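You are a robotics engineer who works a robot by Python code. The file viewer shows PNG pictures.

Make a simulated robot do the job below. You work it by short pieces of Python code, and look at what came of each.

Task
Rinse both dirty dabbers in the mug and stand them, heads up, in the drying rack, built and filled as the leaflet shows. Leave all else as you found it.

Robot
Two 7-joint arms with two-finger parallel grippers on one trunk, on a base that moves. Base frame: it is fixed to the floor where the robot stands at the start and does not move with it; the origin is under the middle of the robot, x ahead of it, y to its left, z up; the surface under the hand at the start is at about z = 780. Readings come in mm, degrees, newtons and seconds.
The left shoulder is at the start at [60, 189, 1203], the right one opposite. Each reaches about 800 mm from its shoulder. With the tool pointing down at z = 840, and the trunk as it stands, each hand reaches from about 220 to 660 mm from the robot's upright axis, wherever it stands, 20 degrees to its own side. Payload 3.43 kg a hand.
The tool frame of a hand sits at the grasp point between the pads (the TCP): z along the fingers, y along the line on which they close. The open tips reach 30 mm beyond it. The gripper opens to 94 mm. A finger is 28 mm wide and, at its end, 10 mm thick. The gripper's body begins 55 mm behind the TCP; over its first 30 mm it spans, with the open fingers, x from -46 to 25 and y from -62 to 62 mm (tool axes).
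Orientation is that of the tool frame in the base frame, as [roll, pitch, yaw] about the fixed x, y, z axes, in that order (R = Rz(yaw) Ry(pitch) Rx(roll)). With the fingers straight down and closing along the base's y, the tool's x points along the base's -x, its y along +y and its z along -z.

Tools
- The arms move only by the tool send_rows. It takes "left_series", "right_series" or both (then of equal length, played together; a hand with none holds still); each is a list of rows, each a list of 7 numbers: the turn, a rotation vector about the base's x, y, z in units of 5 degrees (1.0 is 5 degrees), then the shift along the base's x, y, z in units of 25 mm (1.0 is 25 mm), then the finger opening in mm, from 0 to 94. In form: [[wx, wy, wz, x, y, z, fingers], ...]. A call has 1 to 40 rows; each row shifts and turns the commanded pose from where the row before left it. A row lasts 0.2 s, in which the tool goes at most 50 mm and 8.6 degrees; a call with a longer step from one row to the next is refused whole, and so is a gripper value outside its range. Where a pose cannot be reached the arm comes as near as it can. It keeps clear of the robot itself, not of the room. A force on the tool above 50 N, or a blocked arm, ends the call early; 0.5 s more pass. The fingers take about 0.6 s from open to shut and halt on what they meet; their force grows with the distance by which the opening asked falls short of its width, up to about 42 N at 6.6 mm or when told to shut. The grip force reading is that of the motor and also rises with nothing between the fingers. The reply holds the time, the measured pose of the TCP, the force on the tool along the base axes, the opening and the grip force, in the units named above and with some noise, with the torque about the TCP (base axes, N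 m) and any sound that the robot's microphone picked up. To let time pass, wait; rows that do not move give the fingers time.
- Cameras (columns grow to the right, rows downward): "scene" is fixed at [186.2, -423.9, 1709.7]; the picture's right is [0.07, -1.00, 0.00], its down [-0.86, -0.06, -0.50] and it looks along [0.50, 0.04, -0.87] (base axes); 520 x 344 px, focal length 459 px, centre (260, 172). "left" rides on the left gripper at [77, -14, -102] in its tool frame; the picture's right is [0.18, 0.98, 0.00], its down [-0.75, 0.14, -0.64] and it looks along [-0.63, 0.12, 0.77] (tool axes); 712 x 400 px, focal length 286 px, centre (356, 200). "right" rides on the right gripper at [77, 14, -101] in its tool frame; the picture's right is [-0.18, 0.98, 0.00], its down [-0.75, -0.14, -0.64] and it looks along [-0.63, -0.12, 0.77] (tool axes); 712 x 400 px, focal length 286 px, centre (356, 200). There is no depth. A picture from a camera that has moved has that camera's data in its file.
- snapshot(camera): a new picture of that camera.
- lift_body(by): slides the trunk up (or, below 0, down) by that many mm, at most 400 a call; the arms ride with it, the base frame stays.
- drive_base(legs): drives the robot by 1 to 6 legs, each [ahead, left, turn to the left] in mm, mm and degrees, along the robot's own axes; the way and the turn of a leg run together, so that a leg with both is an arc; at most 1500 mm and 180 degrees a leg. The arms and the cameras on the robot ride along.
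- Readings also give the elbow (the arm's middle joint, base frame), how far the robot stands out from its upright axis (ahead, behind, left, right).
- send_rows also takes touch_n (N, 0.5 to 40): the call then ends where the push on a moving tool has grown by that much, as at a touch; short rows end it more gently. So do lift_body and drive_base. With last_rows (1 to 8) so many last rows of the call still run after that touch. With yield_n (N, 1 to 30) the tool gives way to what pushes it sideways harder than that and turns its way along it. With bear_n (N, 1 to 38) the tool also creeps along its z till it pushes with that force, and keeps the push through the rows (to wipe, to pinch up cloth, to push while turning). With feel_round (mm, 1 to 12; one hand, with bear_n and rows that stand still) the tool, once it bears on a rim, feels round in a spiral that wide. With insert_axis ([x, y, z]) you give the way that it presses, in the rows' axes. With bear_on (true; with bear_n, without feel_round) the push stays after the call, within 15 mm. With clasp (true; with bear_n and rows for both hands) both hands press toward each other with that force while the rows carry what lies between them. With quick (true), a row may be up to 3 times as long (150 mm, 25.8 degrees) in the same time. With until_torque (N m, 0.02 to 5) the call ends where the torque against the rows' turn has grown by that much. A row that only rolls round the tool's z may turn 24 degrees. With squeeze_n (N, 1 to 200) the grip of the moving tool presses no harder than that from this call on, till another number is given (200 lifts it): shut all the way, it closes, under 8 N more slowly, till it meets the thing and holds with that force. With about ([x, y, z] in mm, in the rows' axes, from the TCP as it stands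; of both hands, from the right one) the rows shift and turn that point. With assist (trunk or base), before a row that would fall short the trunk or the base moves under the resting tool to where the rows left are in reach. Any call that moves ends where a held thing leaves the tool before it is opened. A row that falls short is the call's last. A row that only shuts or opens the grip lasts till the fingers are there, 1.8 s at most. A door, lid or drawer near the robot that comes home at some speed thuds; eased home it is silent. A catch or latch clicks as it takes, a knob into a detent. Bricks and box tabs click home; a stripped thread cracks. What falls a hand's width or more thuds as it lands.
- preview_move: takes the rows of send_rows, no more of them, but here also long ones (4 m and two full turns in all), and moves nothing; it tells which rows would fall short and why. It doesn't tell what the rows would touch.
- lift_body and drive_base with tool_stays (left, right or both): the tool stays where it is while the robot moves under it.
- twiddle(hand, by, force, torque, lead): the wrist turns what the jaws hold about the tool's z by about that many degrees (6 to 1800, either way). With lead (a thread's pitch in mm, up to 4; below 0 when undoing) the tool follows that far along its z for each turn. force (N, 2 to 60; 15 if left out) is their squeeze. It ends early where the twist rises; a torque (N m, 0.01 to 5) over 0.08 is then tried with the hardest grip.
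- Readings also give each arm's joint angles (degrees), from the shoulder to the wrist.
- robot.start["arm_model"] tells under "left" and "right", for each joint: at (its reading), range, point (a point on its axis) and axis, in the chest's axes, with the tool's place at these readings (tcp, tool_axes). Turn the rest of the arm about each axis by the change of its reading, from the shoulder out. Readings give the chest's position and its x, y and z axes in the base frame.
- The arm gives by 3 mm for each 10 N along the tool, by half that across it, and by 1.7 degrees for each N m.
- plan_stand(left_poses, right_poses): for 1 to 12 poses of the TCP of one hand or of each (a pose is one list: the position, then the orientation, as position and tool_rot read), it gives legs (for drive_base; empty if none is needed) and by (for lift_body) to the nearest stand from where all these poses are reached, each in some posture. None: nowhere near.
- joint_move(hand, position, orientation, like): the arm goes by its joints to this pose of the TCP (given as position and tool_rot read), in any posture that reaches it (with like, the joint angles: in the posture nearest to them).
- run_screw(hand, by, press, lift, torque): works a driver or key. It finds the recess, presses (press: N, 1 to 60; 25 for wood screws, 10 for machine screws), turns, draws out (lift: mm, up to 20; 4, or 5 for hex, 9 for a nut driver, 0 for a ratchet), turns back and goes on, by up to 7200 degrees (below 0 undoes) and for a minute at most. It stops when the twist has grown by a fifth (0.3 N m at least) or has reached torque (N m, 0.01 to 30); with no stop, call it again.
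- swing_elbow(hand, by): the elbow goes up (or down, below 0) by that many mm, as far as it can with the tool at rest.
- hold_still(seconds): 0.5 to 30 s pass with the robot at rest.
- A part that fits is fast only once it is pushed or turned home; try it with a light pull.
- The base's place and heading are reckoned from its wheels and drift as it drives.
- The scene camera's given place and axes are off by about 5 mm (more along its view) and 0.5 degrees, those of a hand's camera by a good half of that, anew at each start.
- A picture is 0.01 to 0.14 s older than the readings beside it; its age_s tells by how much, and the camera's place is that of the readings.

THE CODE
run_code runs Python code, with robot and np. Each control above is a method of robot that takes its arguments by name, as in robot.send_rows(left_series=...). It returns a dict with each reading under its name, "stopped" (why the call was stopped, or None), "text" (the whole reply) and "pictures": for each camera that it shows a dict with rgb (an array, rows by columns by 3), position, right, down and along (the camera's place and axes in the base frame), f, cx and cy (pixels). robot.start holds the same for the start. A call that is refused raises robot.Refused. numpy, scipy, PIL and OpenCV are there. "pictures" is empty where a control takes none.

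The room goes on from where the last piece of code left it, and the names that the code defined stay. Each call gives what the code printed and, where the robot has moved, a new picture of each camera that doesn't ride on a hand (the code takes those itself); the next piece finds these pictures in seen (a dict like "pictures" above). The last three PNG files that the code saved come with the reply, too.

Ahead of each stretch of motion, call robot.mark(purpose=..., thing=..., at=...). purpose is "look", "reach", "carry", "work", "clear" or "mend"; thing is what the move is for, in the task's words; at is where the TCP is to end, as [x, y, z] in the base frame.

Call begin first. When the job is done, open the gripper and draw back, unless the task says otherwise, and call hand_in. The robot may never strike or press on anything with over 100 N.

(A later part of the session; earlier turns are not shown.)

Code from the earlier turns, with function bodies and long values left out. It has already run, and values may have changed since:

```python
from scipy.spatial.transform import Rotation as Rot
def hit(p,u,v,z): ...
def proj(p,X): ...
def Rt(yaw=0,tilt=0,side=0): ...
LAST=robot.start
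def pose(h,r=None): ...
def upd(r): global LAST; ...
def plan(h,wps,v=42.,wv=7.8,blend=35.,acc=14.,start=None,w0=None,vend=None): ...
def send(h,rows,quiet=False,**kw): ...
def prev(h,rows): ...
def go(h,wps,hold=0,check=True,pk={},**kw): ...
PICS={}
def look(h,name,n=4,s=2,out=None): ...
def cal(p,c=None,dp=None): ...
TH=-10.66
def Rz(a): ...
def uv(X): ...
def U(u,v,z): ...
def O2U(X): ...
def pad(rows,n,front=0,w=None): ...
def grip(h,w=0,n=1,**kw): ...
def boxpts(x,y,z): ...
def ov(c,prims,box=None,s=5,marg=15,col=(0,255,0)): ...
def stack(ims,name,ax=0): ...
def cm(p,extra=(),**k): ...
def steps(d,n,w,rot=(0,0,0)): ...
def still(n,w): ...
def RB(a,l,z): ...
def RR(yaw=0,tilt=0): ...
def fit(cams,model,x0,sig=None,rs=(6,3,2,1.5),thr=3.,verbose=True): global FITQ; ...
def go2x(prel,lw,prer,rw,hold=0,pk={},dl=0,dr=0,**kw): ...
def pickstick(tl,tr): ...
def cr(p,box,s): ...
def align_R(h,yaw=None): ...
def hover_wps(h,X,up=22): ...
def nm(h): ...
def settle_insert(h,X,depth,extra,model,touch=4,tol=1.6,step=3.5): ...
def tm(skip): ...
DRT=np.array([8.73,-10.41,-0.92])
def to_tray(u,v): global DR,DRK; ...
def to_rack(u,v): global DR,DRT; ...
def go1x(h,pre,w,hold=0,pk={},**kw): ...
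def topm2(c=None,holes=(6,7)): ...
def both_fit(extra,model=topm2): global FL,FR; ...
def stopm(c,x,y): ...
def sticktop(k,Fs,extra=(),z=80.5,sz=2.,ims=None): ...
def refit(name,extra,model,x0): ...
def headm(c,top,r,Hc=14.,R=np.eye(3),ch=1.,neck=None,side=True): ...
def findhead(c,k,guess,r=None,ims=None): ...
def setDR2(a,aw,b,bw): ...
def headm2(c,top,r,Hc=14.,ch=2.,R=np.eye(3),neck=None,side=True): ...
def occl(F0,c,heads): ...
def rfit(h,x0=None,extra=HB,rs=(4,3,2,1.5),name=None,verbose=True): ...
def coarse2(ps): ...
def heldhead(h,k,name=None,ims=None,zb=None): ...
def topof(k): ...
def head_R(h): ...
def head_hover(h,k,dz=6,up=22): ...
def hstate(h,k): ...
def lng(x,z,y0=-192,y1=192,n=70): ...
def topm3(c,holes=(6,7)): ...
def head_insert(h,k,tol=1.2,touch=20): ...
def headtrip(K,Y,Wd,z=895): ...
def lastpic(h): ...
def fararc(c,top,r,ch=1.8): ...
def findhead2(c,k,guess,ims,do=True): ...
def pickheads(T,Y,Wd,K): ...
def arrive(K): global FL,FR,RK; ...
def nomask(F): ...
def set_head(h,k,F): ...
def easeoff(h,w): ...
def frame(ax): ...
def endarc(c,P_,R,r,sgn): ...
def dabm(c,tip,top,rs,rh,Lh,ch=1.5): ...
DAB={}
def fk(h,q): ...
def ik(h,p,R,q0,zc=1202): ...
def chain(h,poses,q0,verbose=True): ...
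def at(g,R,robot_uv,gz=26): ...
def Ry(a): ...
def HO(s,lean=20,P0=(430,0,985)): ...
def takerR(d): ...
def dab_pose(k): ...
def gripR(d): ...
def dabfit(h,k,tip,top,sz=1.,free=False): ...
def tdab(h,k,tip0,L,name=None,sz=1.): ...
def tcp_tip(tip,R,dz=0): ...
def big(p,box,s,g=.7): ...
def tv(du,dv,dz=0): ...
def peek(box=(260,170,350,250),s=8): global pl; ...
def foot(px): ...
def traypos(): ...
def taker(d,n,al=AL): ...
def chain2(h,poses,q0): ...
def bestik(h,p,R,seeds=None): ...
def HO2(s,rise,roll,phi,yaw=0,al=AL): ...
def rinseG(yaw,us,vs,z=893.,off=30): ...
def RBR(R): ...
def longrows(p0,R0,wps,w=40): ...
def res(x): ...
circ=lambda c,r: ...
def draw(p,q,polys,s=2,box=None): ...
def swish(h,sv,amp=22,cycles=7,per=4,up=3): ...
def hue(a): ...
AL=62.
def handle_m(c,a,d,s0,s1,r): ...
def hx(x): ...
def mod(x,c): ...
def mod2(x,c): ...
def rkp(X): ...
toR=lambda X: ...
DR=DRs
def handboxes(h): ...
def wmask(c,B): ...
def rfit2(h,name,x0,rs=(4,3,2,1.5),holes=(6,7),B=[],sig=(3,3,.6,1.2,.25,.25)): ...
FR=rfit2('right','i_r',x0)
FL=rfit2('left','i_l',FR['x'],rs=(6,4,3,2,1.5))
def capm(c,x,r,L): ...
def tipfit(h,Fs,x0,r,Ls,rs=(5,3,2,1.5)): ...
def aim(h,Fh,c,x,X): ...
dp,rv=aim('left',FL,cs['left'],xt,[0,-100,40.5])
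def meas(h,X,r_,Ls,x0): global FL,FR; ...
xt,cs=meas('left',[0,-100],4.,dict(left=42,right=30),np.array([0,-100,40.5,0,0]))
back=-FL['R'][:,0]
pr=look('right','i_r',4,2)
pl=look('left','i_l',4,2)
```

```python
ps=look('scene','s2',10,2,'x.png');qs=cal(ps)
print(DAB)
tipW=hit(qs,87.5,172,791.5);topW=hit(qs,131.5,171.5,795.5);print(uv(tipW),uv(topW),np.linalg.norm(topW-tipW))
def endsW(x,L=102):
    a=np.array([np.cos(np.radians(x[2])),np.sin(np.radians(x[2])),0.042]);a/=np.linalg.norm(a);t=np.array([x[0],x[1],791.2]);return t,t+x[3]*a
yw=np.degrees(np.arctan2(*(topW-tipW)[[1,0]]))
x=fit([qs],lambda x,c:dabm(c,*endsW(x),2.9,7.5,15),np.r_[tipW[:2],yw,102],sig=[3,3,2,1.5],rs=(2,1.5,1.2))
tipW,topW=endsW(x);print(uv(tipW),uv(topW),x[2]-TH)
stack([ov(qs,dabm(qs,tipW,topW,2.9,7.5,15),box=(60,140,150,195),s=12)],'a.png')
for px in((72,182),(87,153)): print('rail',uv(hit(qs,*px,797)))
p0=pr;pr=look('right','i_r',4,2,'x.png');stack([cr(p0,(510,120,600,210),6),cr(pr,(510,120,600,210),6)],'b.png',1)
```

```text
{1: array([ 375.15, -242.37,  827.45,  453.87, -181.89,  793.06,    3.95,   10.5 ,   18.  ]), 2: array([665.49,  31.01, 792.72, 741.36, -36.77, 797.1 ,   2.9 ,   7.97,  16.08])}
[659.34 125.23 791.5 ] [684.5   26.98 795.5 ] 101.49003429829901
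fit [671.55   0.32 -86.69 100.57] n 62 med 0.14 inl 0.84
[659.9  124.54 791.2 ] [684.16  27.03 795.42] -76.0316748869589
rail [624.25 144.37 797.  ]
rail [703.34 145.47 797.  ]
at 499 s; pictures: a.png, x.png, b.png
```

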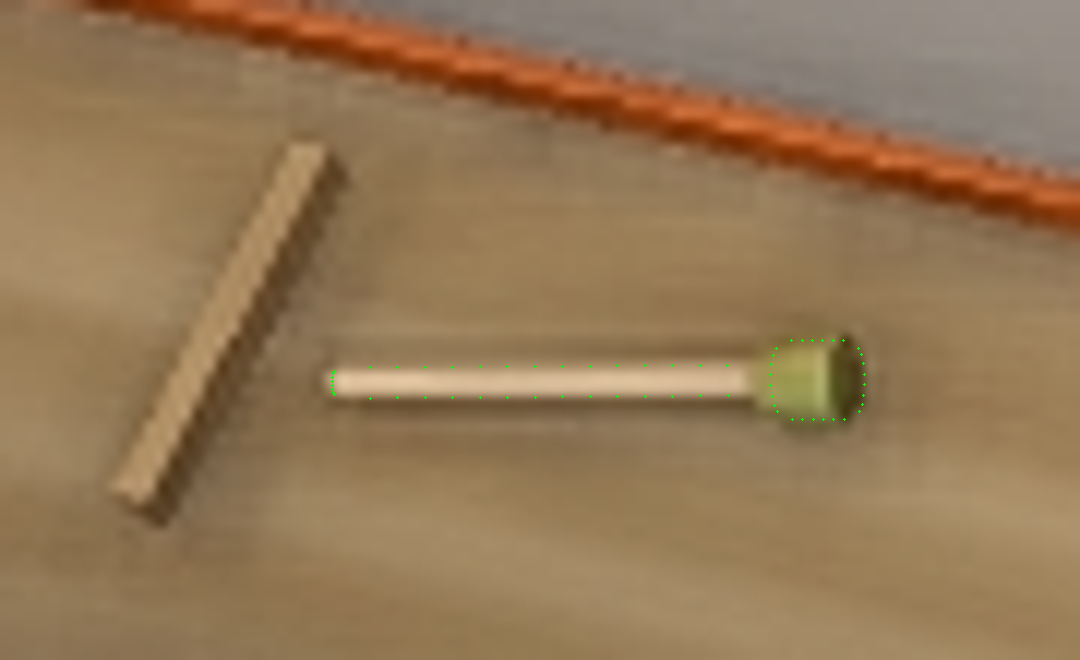

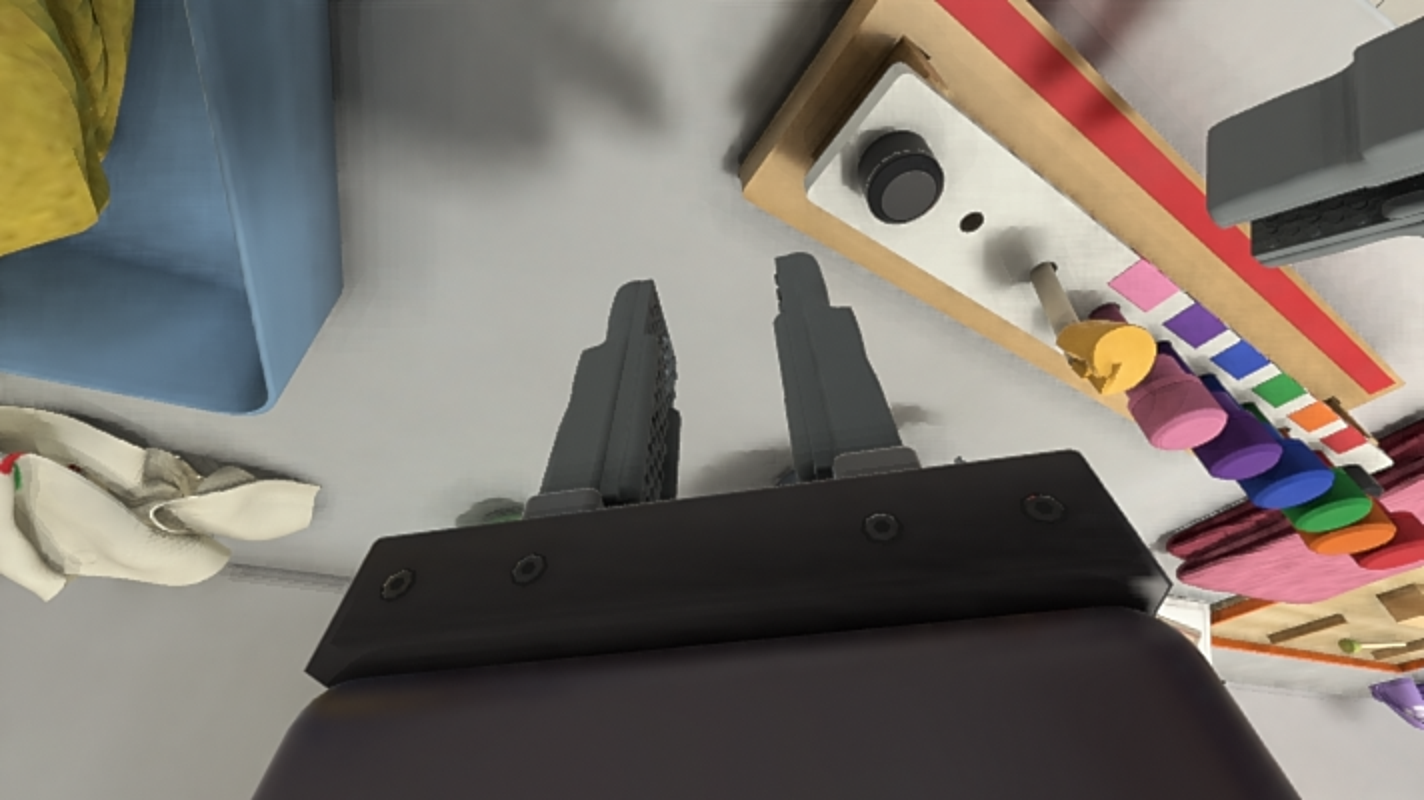

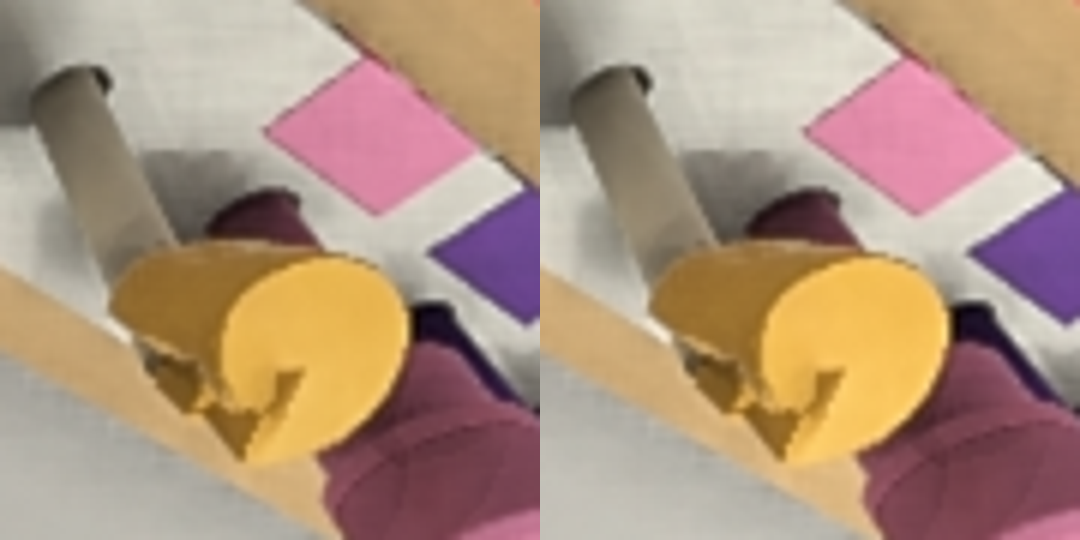

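```python
x_,y_,hd=LAST['robot x, y, heading']
pL,RL=pose('left');pR,RR_=pose('right');print(toR(pL),toR(pR))
Rg2,Rk2_,d2=HO2(-1,30,15,105,al=AL);P2=np.array([485,25,1010.])
Rr2=Rt(38,41);Tr2=np.array([670,62,905.])+25*np.array([.788,.616,0])-Rr2@[0,0,26]
exL=[(RB(593,112,815),RR(104,0)),(RB(560,112,1000),RR(80,15)),(RB(*Tr2)+[0,0,120],RBR(Rr2)),(RB(*Tr2),RBR(Rr2)),(RB(*Tr2)+[0,0,120],RBR(Rr2)),(RB(*(P2-Rg2@[0,0,26])),RBR(Rg2))]
exR=[(RB(*(P2+39*d2-Rk2_@[0,0,66])),RBR(Rk2_)),(RB(*(P2+39*d2-Rk2_@[0,0,26])),RBR(Rk2_)),(RB(410,-50,990),RR(-9,AL)),(RB(410,-50,870),RR(-9,AL))]
for mid in ((430,20,975,10,35),(440,40,975,20,25),(450,50,975,35,20)):
    lw=[(RB(*mid[:3]),RR(*mid[3:]),22),(RB(590,110,975),RR(104,0),22)]
    rows=plan('left',lw);print(mid,len(rows),prev('left',rows+longrows(lw[-1][0],lw[-1][1],exL))[:200])
for mid in ((470,-190,990,32,25),(480,-200,990,10,20)):
    rw=[(RB(*mid[:3]),RR(*mid[3:]),34),(RB(440,-200,1040),RR(25,52),34)]
    rows=plan('right',rw);print(mid,len(rows),prev('right',rows+longrows(rw[-1][0],rw[-1][1],exR))[:200])
```

```text
[391.58 -30.27 878.2 ] [ 489.3  -163.61  916.9 ]
(430, 20, 975, 10, 35) 19 left hand would fall short: row 15, 16, 17, 18, 19, 20, 21, 25 (row 15: joint 5 at its end (1 is at the shoulder); short by 5.0 mm and 2.0 degrees; another posture of the arm reaches the last pose; wi
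(440, 40, 975, 20, 25) 19 left hand would fall short: row 15, 16, 17, 18, 19, 20, 21, 25 (row 15: joint 3, 5 at its end (1 is at the shoulder); short by 9.0 mm and 5.0 degrees; another posture of the arm reaches the last pose;
(450, 50, 975, 35, 20) 19 left hand would fall short: row 15, 16, 17, 18, 19, 20, 21, 25 (row 15: joint 3, 5 at its end (1 is at the shoulder); short by 13.0 mm and 6.0 degrees; another posture of the arm reaches the last pose
(470, -190, 990, 32, 25) 8 right hand would fall short: row 9, 10, 11, 12 (row 9: joint 2, 6 at its end (1 is at the shoulder); short by 92.0 mm and 39.0 degrees; the last pose is in reach with the trunk moved by -500.0 mm; wit
(480, -200, 990, 10, 20) 11 right hand would fall short: row 12, 13, 14, 15 (row 12: joint 2, 6 at its end (1 is at the shoulder); short by 92.0 mm and 39.0 degrees; the last pose is in reach with the trunk moved by -500.0 mm; w
at 499 s; pictures: scene
```

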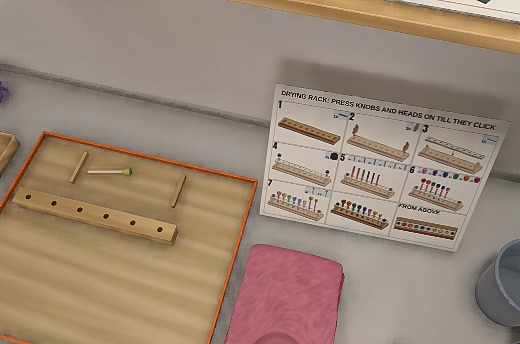

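```python
okL=[];okR=[]
import itertools
for (a_,l_,z_),(yw_,tl_),sd in itertools.product(((450,40,980),(480,100,975),(470,0,975)),((-10,20),(-25,15),(0,0),(-20,0),(20,0)),(0,)):
    lw=[(RB(405,-15,945),RR(-12,48),22),(RB(a_,l_,z_),RR(yw_,tl_),22),(RB(590,110,975),RR(104,0),22)]
    rows=plan('left',lw);t=prev('left',rows+longrows(lw[-1][0],lw[-1][1],exL))
    print('L',a_,l_,z_,yw_,tl_,len(rows),t[:70])
    if 'every row' in t: okL.append((len(rows),lw))
for (a_,l_,z_),(yw_,tl_) in itertools.product(((480,-170,980),(460,-150,960),(500,-190,980)),((15,25),(0,25),(20,10),(5,10))):
    rw=[(RB(a_,l_,z_),RR(yw_,tl_),34),(RB(440,-200,1040),RR(25,52),34)]
    rows=plan('right',rw);t=prev('right',rows+longrows(rw[-1][0],rw[-1][1],exR))
    print('R',a_,l_,z_,yw_,tl_,len(rows),t[:70])
    if 'every row' in t: okR.append((len(rows),rw))
```

```text
L 450 40 980 -10 20 23 left hand would fall short: row 16, 17, 18, 19, 20, 21, 22, 23, 24, 25
L 450 40 980 -25 15 25 every row is in reach
L 450 40 980 0 0 24 left hand would fall short: row 8, 9, 10, 11, 12, 13, 14, 15, 16, 17, 
L 450 40 980 -20 0 26 left hand would fall short: row 7, 8, 9, 10, 11, 12, 13, 14, 15, 16, 1
L 450 40 980 20 0 22 left hand would fall short: row 8, 10, 11, 12, 13, 14, 15, 16, 17, 18,
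L 480 100 975 -10 20 23 left hand would fall short: row 8, 15, 16, 17, 18, 19, 20, 21, 22, 23,
L 480 100 975 -25 15 25 every row is in reach
L 480 100 975 0 0 24 left hand would fall short: row 7, 8, 9, 10, 11, 12, 13, 14, 15, 16, 1
L 480 100 975 -20 0 26 every row is in reach
L 480 100 975 20 0 22 left hand would fall short: row 8, 9, 10, 11, 12, 13, 14, 15, 16, 17, 
L 470 0 975 -10 20 23 left hand would fall short: row 15, 16, 17, 18, 19, 20, 21, 22, 23, 24
L 470 0 975 -25 15 25 every row is in reach
L 470 0 975 0 0 24 left hand would fall short: row 9, 10, 11, 12, 13, 14, 15, 16, 17, 18,
L 470 0 975 -20 0 26 left hand would fall short: row 7, 8, 9, 10, 11, 12, 13, 14, 15, 16, 1
L 470 0 975 20 0 22 left hand would fall short: row 9, 10, 11, 12, 13, 14, 15, 16, 17, 18,
R 480 -170 980 15 25 9 right hand would fall short: row 10, 11, 12, 13 (row 10: joint 2, 6 at
R 480 -170 980 0 25 12 right hand would fall short: row 13, 14, 15, 16 (row 13: the arm would
R 480 -170 980 20 10 10 right hand would fall short: row 11, 12, 13, 14 (row 11: joint 2, 6 at
R 480 -170 980 5 10 12 right hand would fall short: row 13, 14, 15, 16 (row 13: joint 2, 6 at
R 460 -150 960 15 25 9 right hand would fall short: row 10, 11, 12, 13 (row 10: joint 2, 6 at
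R 460 -150 960 0 25 12 right hand would fall short: row 13, 14, 15, 16 (row 13: the arm would
R 460 -150 960 20 10 10 right hand would fall short: row 11, 12, 13, 14 (row 11: joint 2, 6 at
R 460 -150 960 5 10 12 right hand would fall short: row 13, 14, 15, 16 (row 13: joint 2, 6 at
R 500 -190 980 15 25 9 right hand would fall short: row 10, 11, 12, 13 (row 10: joint 2, 6 at
R 500 -190 980 0 25 12 right hand would fall short: row 13, 14, 15, 16 (row 13: the arm would
R 500 -190 980 20 10 10 right hand would fall short: row 11, 12, 13, 14 (row 11: joint 2, 6 at
R 500 -190 980 5 10 12 right hand would fall short: row 13, 14, 15, 16 (row 13: joint 2, 6 at
at 499 s; pictures: scene
```

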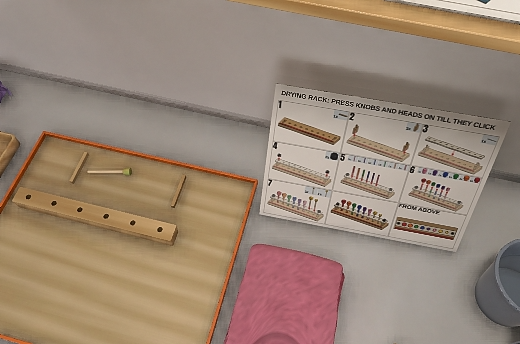

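```python
rng=np.random.default_rng(1)
q=np.array(LAST['right_joint angles']);_,_,pts=fk('right',q);fa=pts[5]-pts[3];print(fa/np.linalg.norm(fa),Rz(-hd)@RR_[:,2])
for i in range(70):
    m=(rng.uniform(440,500),rng.uniform(-220,-140),rng.uniform(950,1000),rng.uniform(10,65),rng.uniform(15,40))
    e=(rng.uniform(420,460),rng.uniform(-220,-170),1040,rng.uniform(15,40),rng.uniform(48,58))
    rw=[(RB(*m[:3]),RR(*m[3:]),34),(RB(*e[:3]),RR(*e[3:]),34)]
    rows=plan('right',rw);t=prev('right',rows+longrows(rw[-1][0],rw[-1][1],exR))
    if 'every row' in t: okR.append((len(rows),rw));print(len(rows),np.round(m),np.round(e))
```

```text
[ 0.52  0.01 -0.86] [ 0.14  0.1  -0.98]
at 499 s; pictures: scene
```

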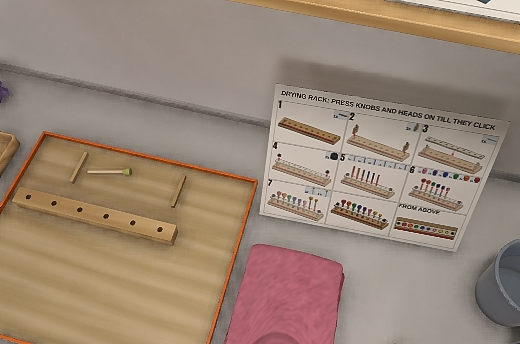

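```python
lw=[(RB(405,-15,945),RR(-12,48),22),(RB(480,100,975),RR(-25,15),22),(RB(590,110,975),RR(104,0),22)]
A0=plan('left',lw)
for m in ((480,-170,980,0,25),(460,-150,960,0,25),(500,-190,980,0,25),(470,-190,990,-5,28),(470,-190,990,5,30)):
    rw=[(RB(*m[:3]),RR(*m[3:]),34),(RB(440,-200,1040),RR(25,52),34)]
    B0=plan('right',rw);n=max(len(A0),len(B0))
    eA=longrows(lw[-1][0],lw[-1][1],exL+[(RB(480,250,1020),RR(30,0))],22);eB=longrows(rw[-1][0],rw[-1][1],exR,34)
    A=pad(A0,n)+eA[:6]+still(2,22)+eA[6:]+still(2,22);B=pad(B0,n)+still(6,34)+eB[:2]+still(1,34)+eB[2:]
    print(m,len(A),robot.preview_move(left_series=A,right_series=B)['text'][:300])
```

```text
(480, -170, 980, 0, 25) 36 every row is in reach
(460, -150, 960, 0, 25) 36 every row is in reach
(500, -190, 980, 0, 25) 36 every row is in reach
(470, -190, 990, -5, 28) 36 left hand would fall short: row 10, 11, 12, 13, 14, 15, 16, 17, 18, 19, 20, 21, 22, 23, 24, 25, 26, 27, 28, 29, 30, 31, 32, 33, 34, 35, 36 (row 10: joint 5 at its end (1 is at the shoulder); short by 8.0 mm and 8.0 degrees; another posture of the arm reaches the last pose; with assist the robot look
(470, -190, 990, 5, 30) 36 right hand would fall short: row 32, 33, 34, 35, 36 (row 32: joint 2, 6 at its end (1 is at the shoulder); short by 93.0 mm and 39.0 degrees; the last pose is in reach with the trunk moved by -500.0 mm; with assist the robot looks for a place from which the rows are in reach)
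at 499 s; pictures: scene
```

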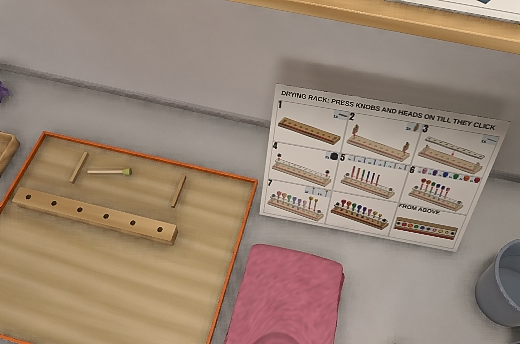

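```python
rw=[(RB(480,-170,980),RR(0,25),34),(RB(440,-200,1040),RR(25,52),34)]
DRs=DR.copy();DR=DRT.copy();gpt=U(663,112,815);DR=DRs
robot.mark(purpose='reach',thing='small dabber',at=list(gpt))
r=go2x([],lw,[],rw)
print(LAST['left_joint angles'],LAST['right_joint angles'],toR(pose('left')[0]),r['stands out'])
```

```text
left t 507.4 stop stopped in row 25 (left hand): the arm was blocked; the comm [291.7, -804.4, 973.2] F [0.4, -0.2, 0.6] w 22.1 g 0.0 heard: None
right t 507.4 stop stopped in row 25 (left hand): the arm was blocked; the comm [78.2, -1116.6, 1039.4] F [0.2, -0.5, -0.8] w 33.3 g 0.1 heard: None
[-0.3, 60.6, -10.6, 94.5, -164.9, -28.9, 173.5] [18.5, 2.6, 57.8, 110.4, -48.8, -45.5, 9.1] [556.45 160.75 973.2 ] [595.0, 263.0, 254.0, 321.0]
at 507 s; pictures: scene
```

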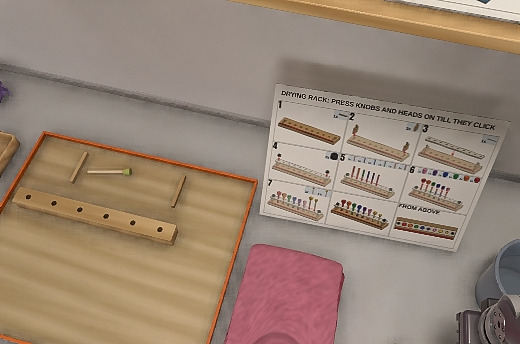

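```python
print(r['text'][:400]);print(LAST['left_tool_rot'])
r=to_tray(70,0)
print(O2U(pose('left')[0]))
pr=look('right','m_r',2,2);pl=look('left','m_l',2,2)
```

```text
time_s: 507.4
left_position: [291.7, -804.4, 973.2]
left_tool_rot: [-172.0, 6.5, 170.5]
left_wrist_force: [0.4, -0.2, 0.6]
left_ft_torque: [0.0, 0.0, -0.01]
left_width: 22.1
left_gripper_force: 0.0
left_joint angles: [-0.3, 60.6, -10.6, 94.5, -164.9, -28.9, 173.5]
left_elbow: [92.5, -719.6, 1376.7]
right_position: [78.2, -1116.6, 1039.4]
right_tool_rot: [179.5, 51.8, -172.2]
right_wrist_force: [0.
[-172.0, 6.5, 170.5]
drive None t 512.0 [68.71 -4.45  0.  ] 0.27361958358611993 {'stops so far': '2, the hardest at 64 N'} w 22.1 33.3
[624.58 157.49 972.6 ]
at 512 s; pictures: scene, m_r.png, m_l.png
```

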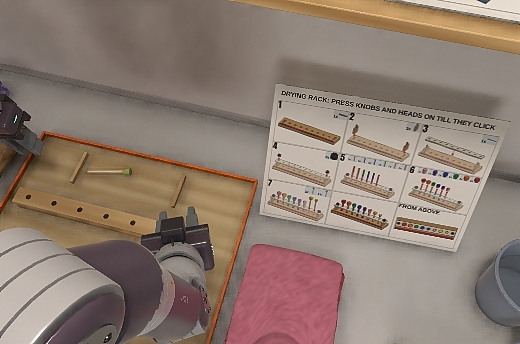

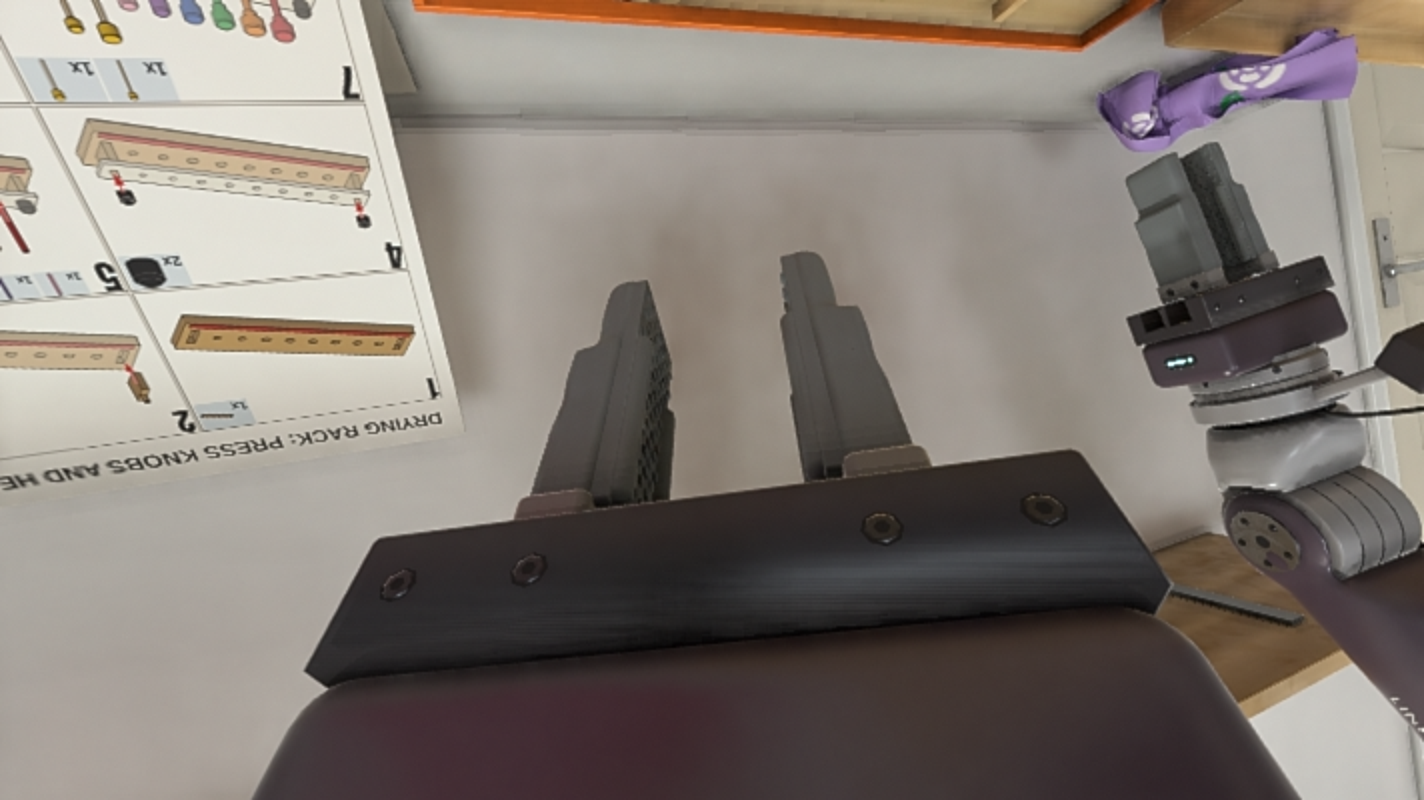

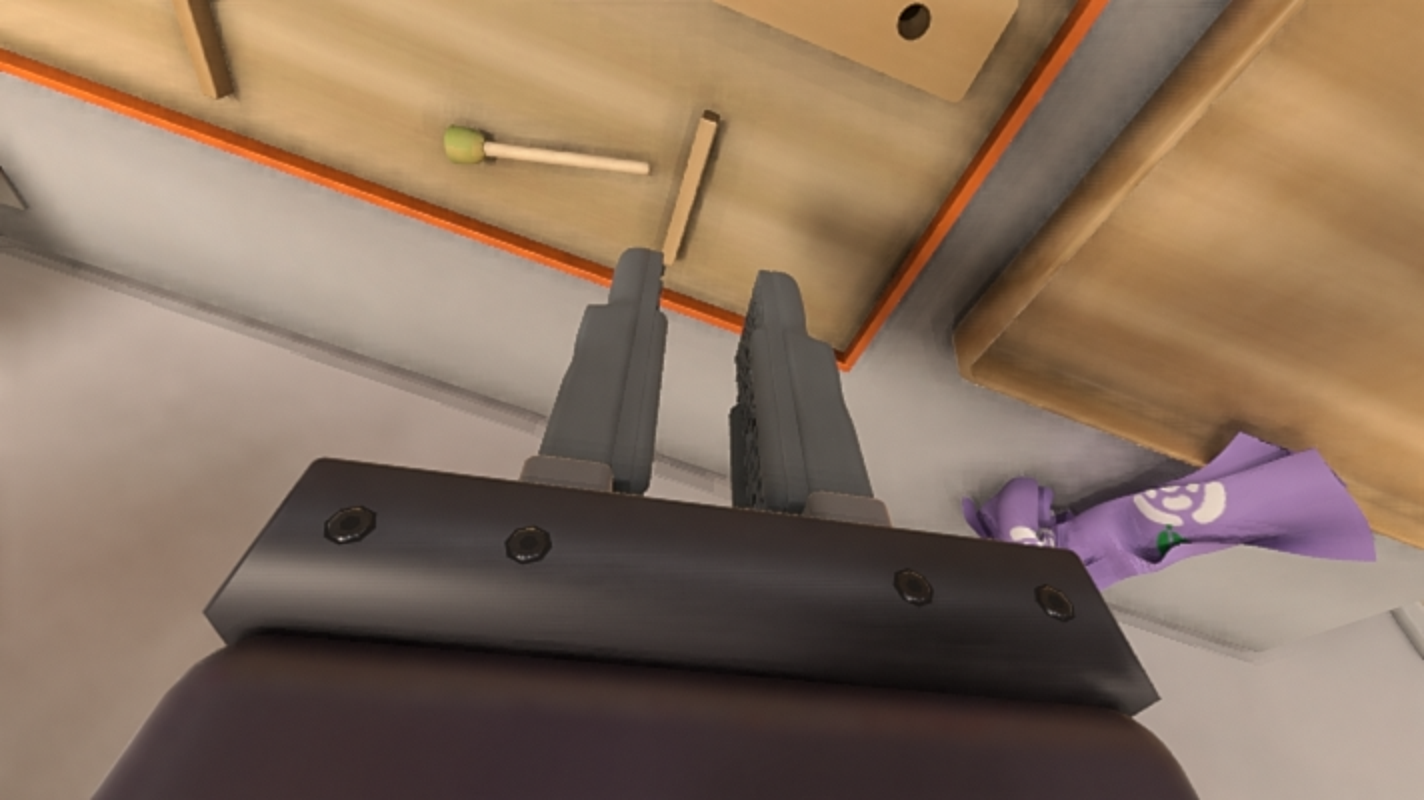

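```python
ql=cm(pl)
print('wall',O2U(hit(ql,150,165,782)))
t0=hit(ql,324.5,84.5,791);t1=hit(ql,222.5,71.5,795.5)
def endsO(x):
    a=np.array([np.cos(np.radians(x[2])),np.sin(np.radians(x[2])),0.05]);a/=np.linalg.norm(a);t=np.array([x[0],x[1],x[4]]);return t,t+x[3]*a
x=fit([ql],lambda x,c:dabm(c,*endsO(x),x[5],7.8,x[6]),np.r_[t0[:2],np.degrees(np.arctan2(*(t1-t0)[[1,0]])),101,791,2.9,18],sig=[3,3,2,2,.7,.2,2],rs=(3,2,1.5))
tip2,top2=endsO(x);print(O2U(tip2),O2U(top2))
stack([ov(ql,dabm(ql,tip2,top2,x[5],7.8,x[6]),s=9)],'a.png');XD2=x
d2O=(top2-tip2)/np.linalg.norm(top2-tip2);Rp=gripR(d2O);G2=tip2+13*d2O;Tp=G2-Rp@[0,0,27]
x_,y_,hd=LAST['robot x, y, heading']
qL=np.array(LAST['left_joint angles'])
qn,e,mg=ik('left',toR(Tp+[0,0,95]),Rz(-hd)@Rp,np.array([-10,45,10,75,10,35,85.]));print(qn,e,mg)
for t in np.linspace(0,1,7): print(np.round(fk('left',qL+t*(qn-qL))[0]+[0,0,1202]))
```

```text
wall [ 891.14 -115.17  782.  ]
fit [697.39 -83.79 -93.03 100.33 790.96   2.75  14.99] n 64 med 0.15 inl 0.78
[674.71 111.27 790.96] [694.09  12.96 795.97]
[ -8.03  76.43  -3.05  53.45   3.44  52.37 106.82] 0.000731428041354993 2.629479695430895
[553. 160. 955.]
[636. 136. 971.]
[694. 151. 989.]
[714. 182. 989.]
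[694. 198. 966.]
[652. 173. 933.]
[609. 101. 914.]
at 512 s; pictures: a.png
```

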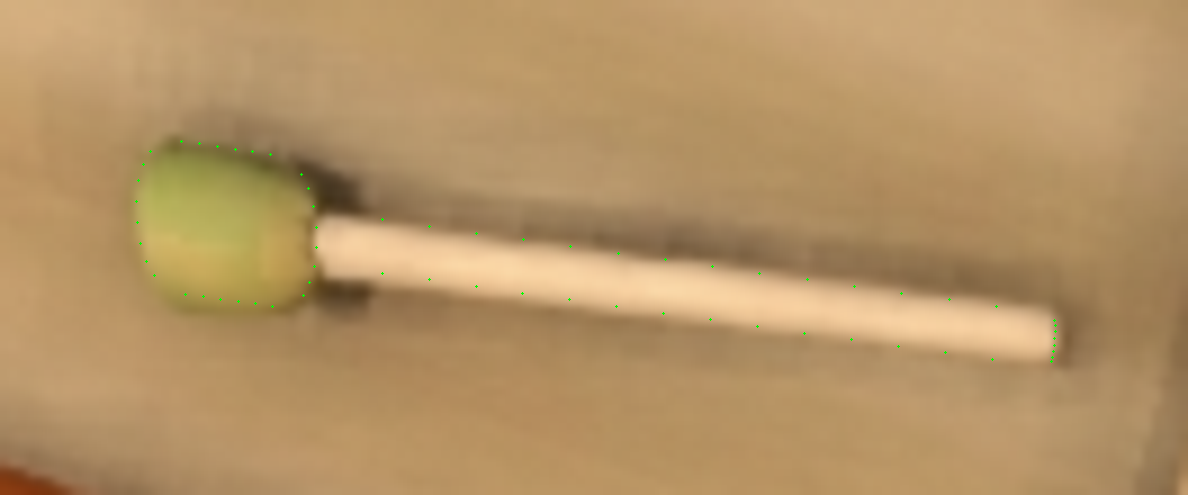

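```python
robot.mark(purpose='reach',thing='small dabber',at=list(Tp))
eul=Rot.from_matrix(Rp).as_euler('xyz',degrees=True)
r=upd(robot.joint_move(hand='left',position=[float(v) for v in Tp+[0,0,80]],orientation=[float(v) for v in eul],like=[-8,66,15,50,15,42,95]))
print(r['stopped'],r['time_s'],r['left_position'],r['left_tool_rot'],r['left_joint angles'],r['chest position'])
pl=look('left','m_l',4,2);ql=cm(pl)
x=fit([ql],lambda x,c:dabm(c,*endsO(x),x[5],7.8,x[6]),XD2,sig=[3,3,2,1,.7,.2,2],rs=(8,5,3,2,1.5))
tip2,top2=endsO(x);print(O2U(tip2),O2U(top2),ql['R'].T@(tip2-ql['tcp']))
stack([ov(ql,dabm(ql,tip2,top2,x[5],7.8,x[6]),s=7)],'a.png')
```

```text
None 515.3 [696.5, -95.7, 897.9] [179.8, -2.7, -93.0] [-8.2, 86.4, -15.1, 58.2, 3.4, 49.7, 107.1] [84.8, -47.5, 1222.6]
fit [696.3  -83.8  -92.03 100.33 791.     2.94  14.99] n 36 med 0.16 inl 0.97
[673.65 110.99 791.  ] [694.72  13.03 796.01] [-17.9    1.38 106.13]
at 515 s; pictures: scene, m_l.png, a.png
```

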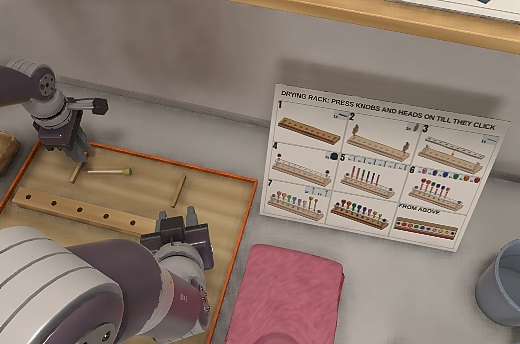

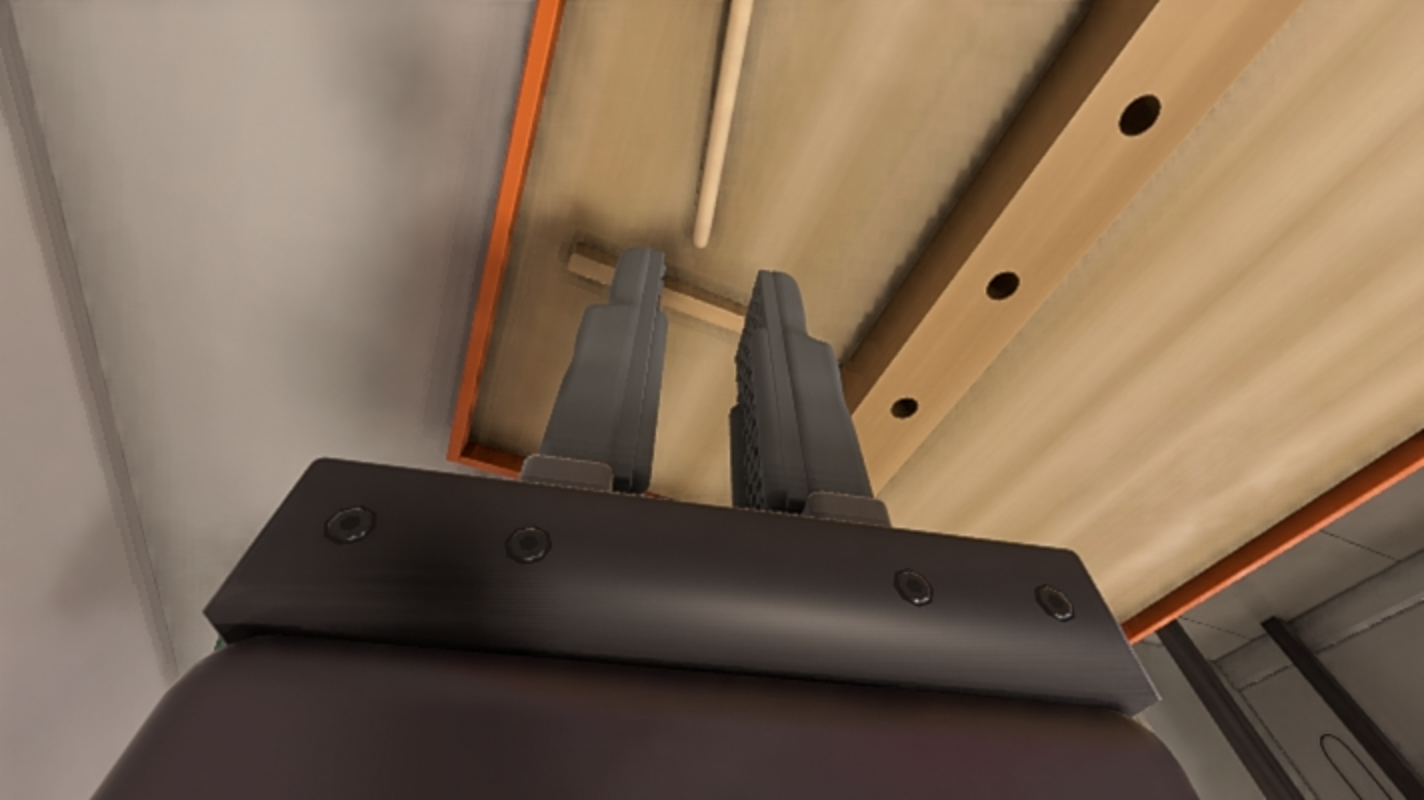

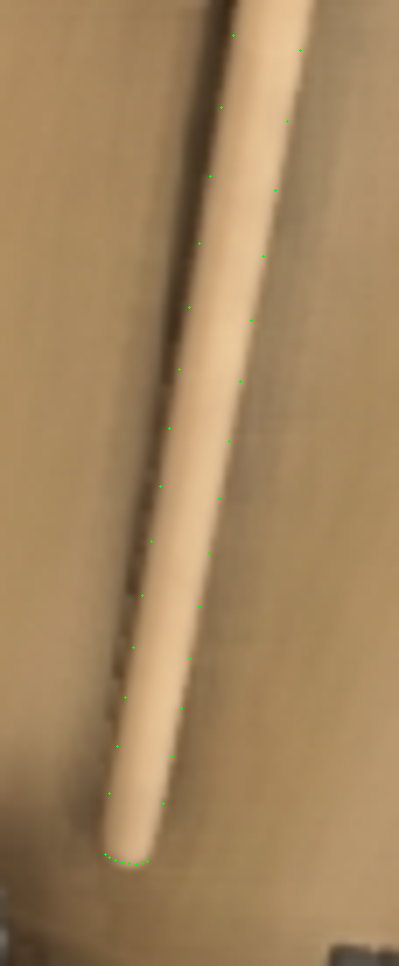

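```python
d2O=(top2-tip2)/np.linalg.norm(top2-tip2);dh=d2O*[1,1,0];Rp=gripR(dh);G2=tip2+12.5*d2O
pL,RL=pose('left');Tp=np.r_[G2[:2],819.]+(pL-ql['tcp'])
r=go('left',[(Tp+[0,0,9],Rp,16)],pk=dict(v=24,acc=12))
r=send('left',steps(Tp-pose('left')[0],3,16),touch_n=3)
pl=look('left','m_l',4,2);ql=cm(pl)
x=fit([ql],lambda x,c:dabm(c,*endsO(x),x[5],7.8,x[6]),x,sig=[2,2,1,.5,1.5,.05,2],rs=(6,3,2,1.5))
tip2,top2=endsO(x);print(ql['R'].T@(tip2-ql['tcp']),ql['R'].T@(top2-ql['tcp']))
```

```text
left t 516.6 stop  [695.7, -96.0, 828.6] F [0.1, 1.1, 0.6] w 16.2 g 0.0 heard: None
left t 517.5 stop  [694.9, -94.0, 818.9] F [0.5, 0.3, -0.4] w 16.2 g 0.0 heard: None
fit [696.7  -84.76 -91.88 100.33 792.37   3.02  14.99] n 29 med 0.21 inl 0.93
[-10.14  -0.33  26.47] [90.07 -0.75 21.72]
at 518 s; pictures: scene, m_l.png
```

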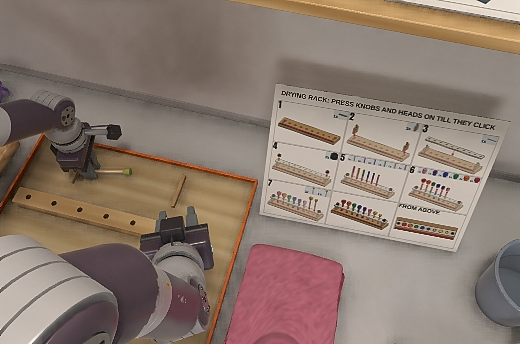

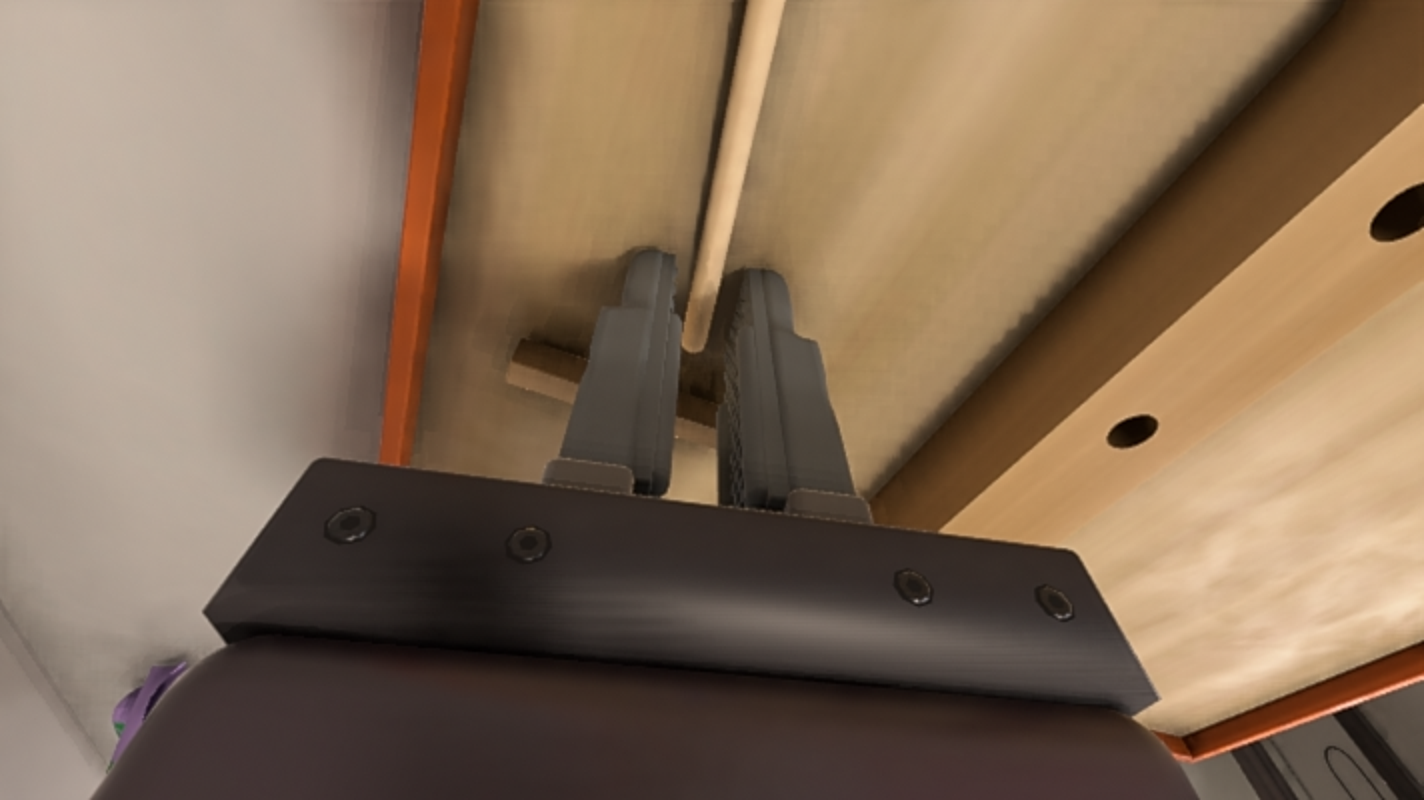

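```python
r=grip('left',0,2)
robot.mark(purpose='carry',thing='small dabber to the mug',at=list(pose('left')[0]+[0,0,25]))
r=send('left',steps((0,0,25),5,0),touch_n=2.5)
pl=look('left','m_l',4,2);ps=look('scene','m_s',4,2,'x.png');stack([cr(ps,(60,130,150,195),10)],'a.png')
```

```text
left t 518.3 stop  [695.2, -93.8, 818.6] F [0.01, -0.17, -0.12] w 5.2 g 42.2 heard: None
left t 519.7 stop  [694.6, -93.3, 844.8] F [-1.2, 1.1, 0.5] w 5.2 g 41.6 heard: None
at 520 s; pictures: scene, m_l.png, x.png, a.png
```

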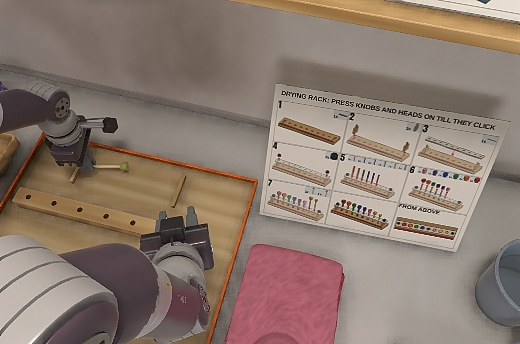

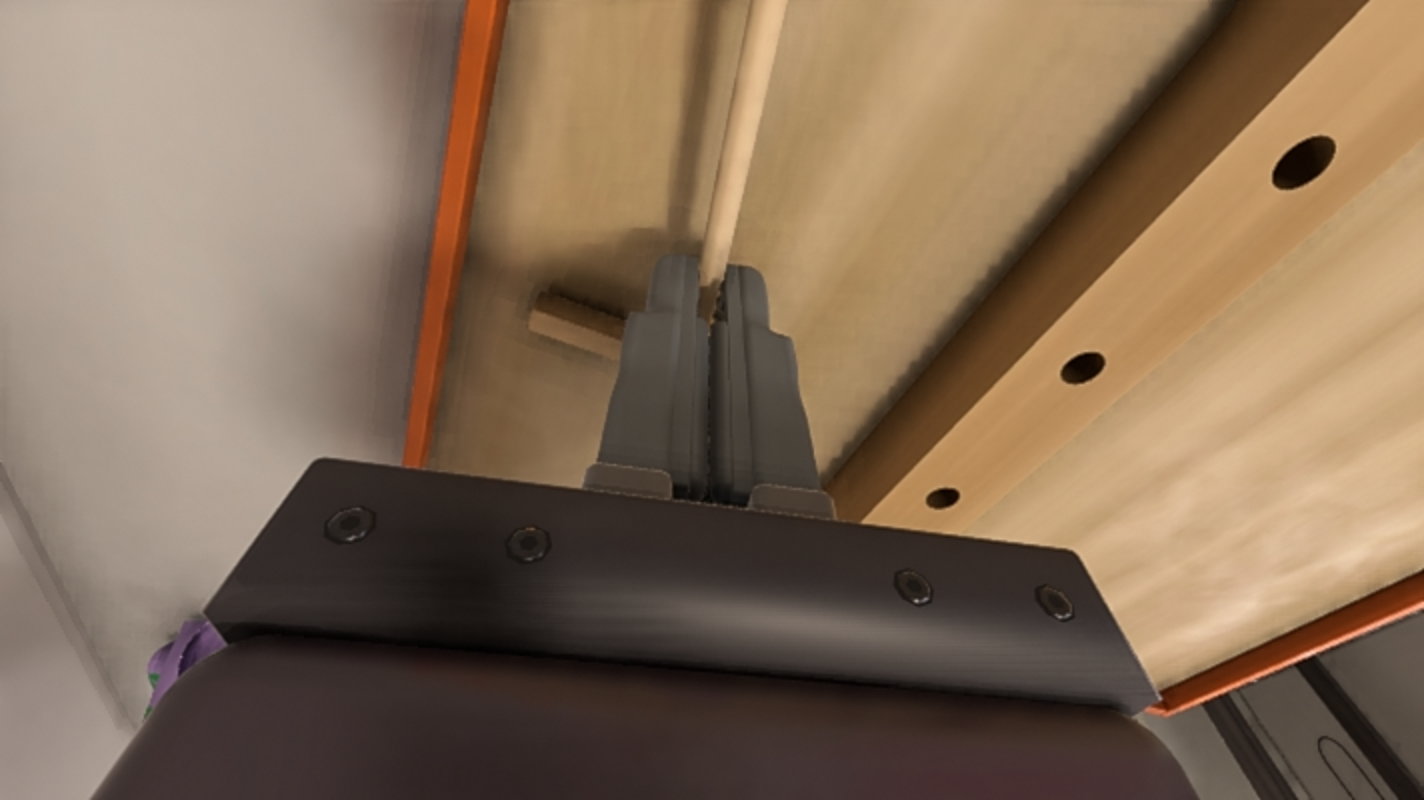

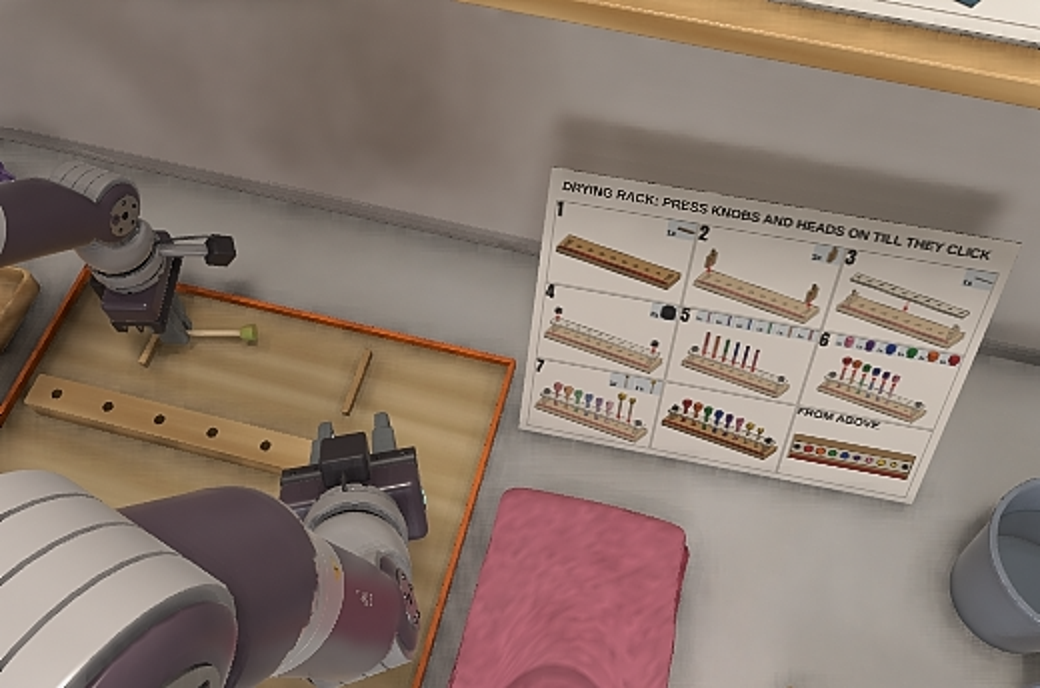

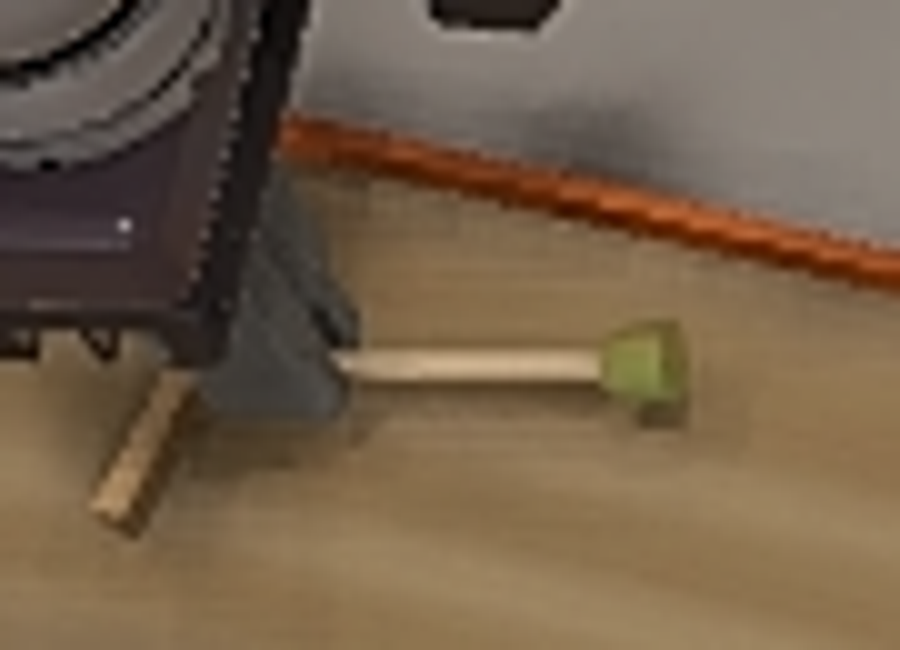

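```python
r=upd(robot.hold_still(seconds=0.6));print(r['left_mean force'])
pr=look('right','m_r',6,2);ps=look('scene','m_s',12,2,'x.png');stack([cr(ps,(105,152,140,182),24)],'a.png')
p,R=pose('left');print(proj(cal(pr),p+R@[82,0,22]))
```

```text
[0.08, 0.13, -0.01]
[448.19  11.8 ]
at 520 s; pictures: scene, m_r.png, x.png, a.png
```

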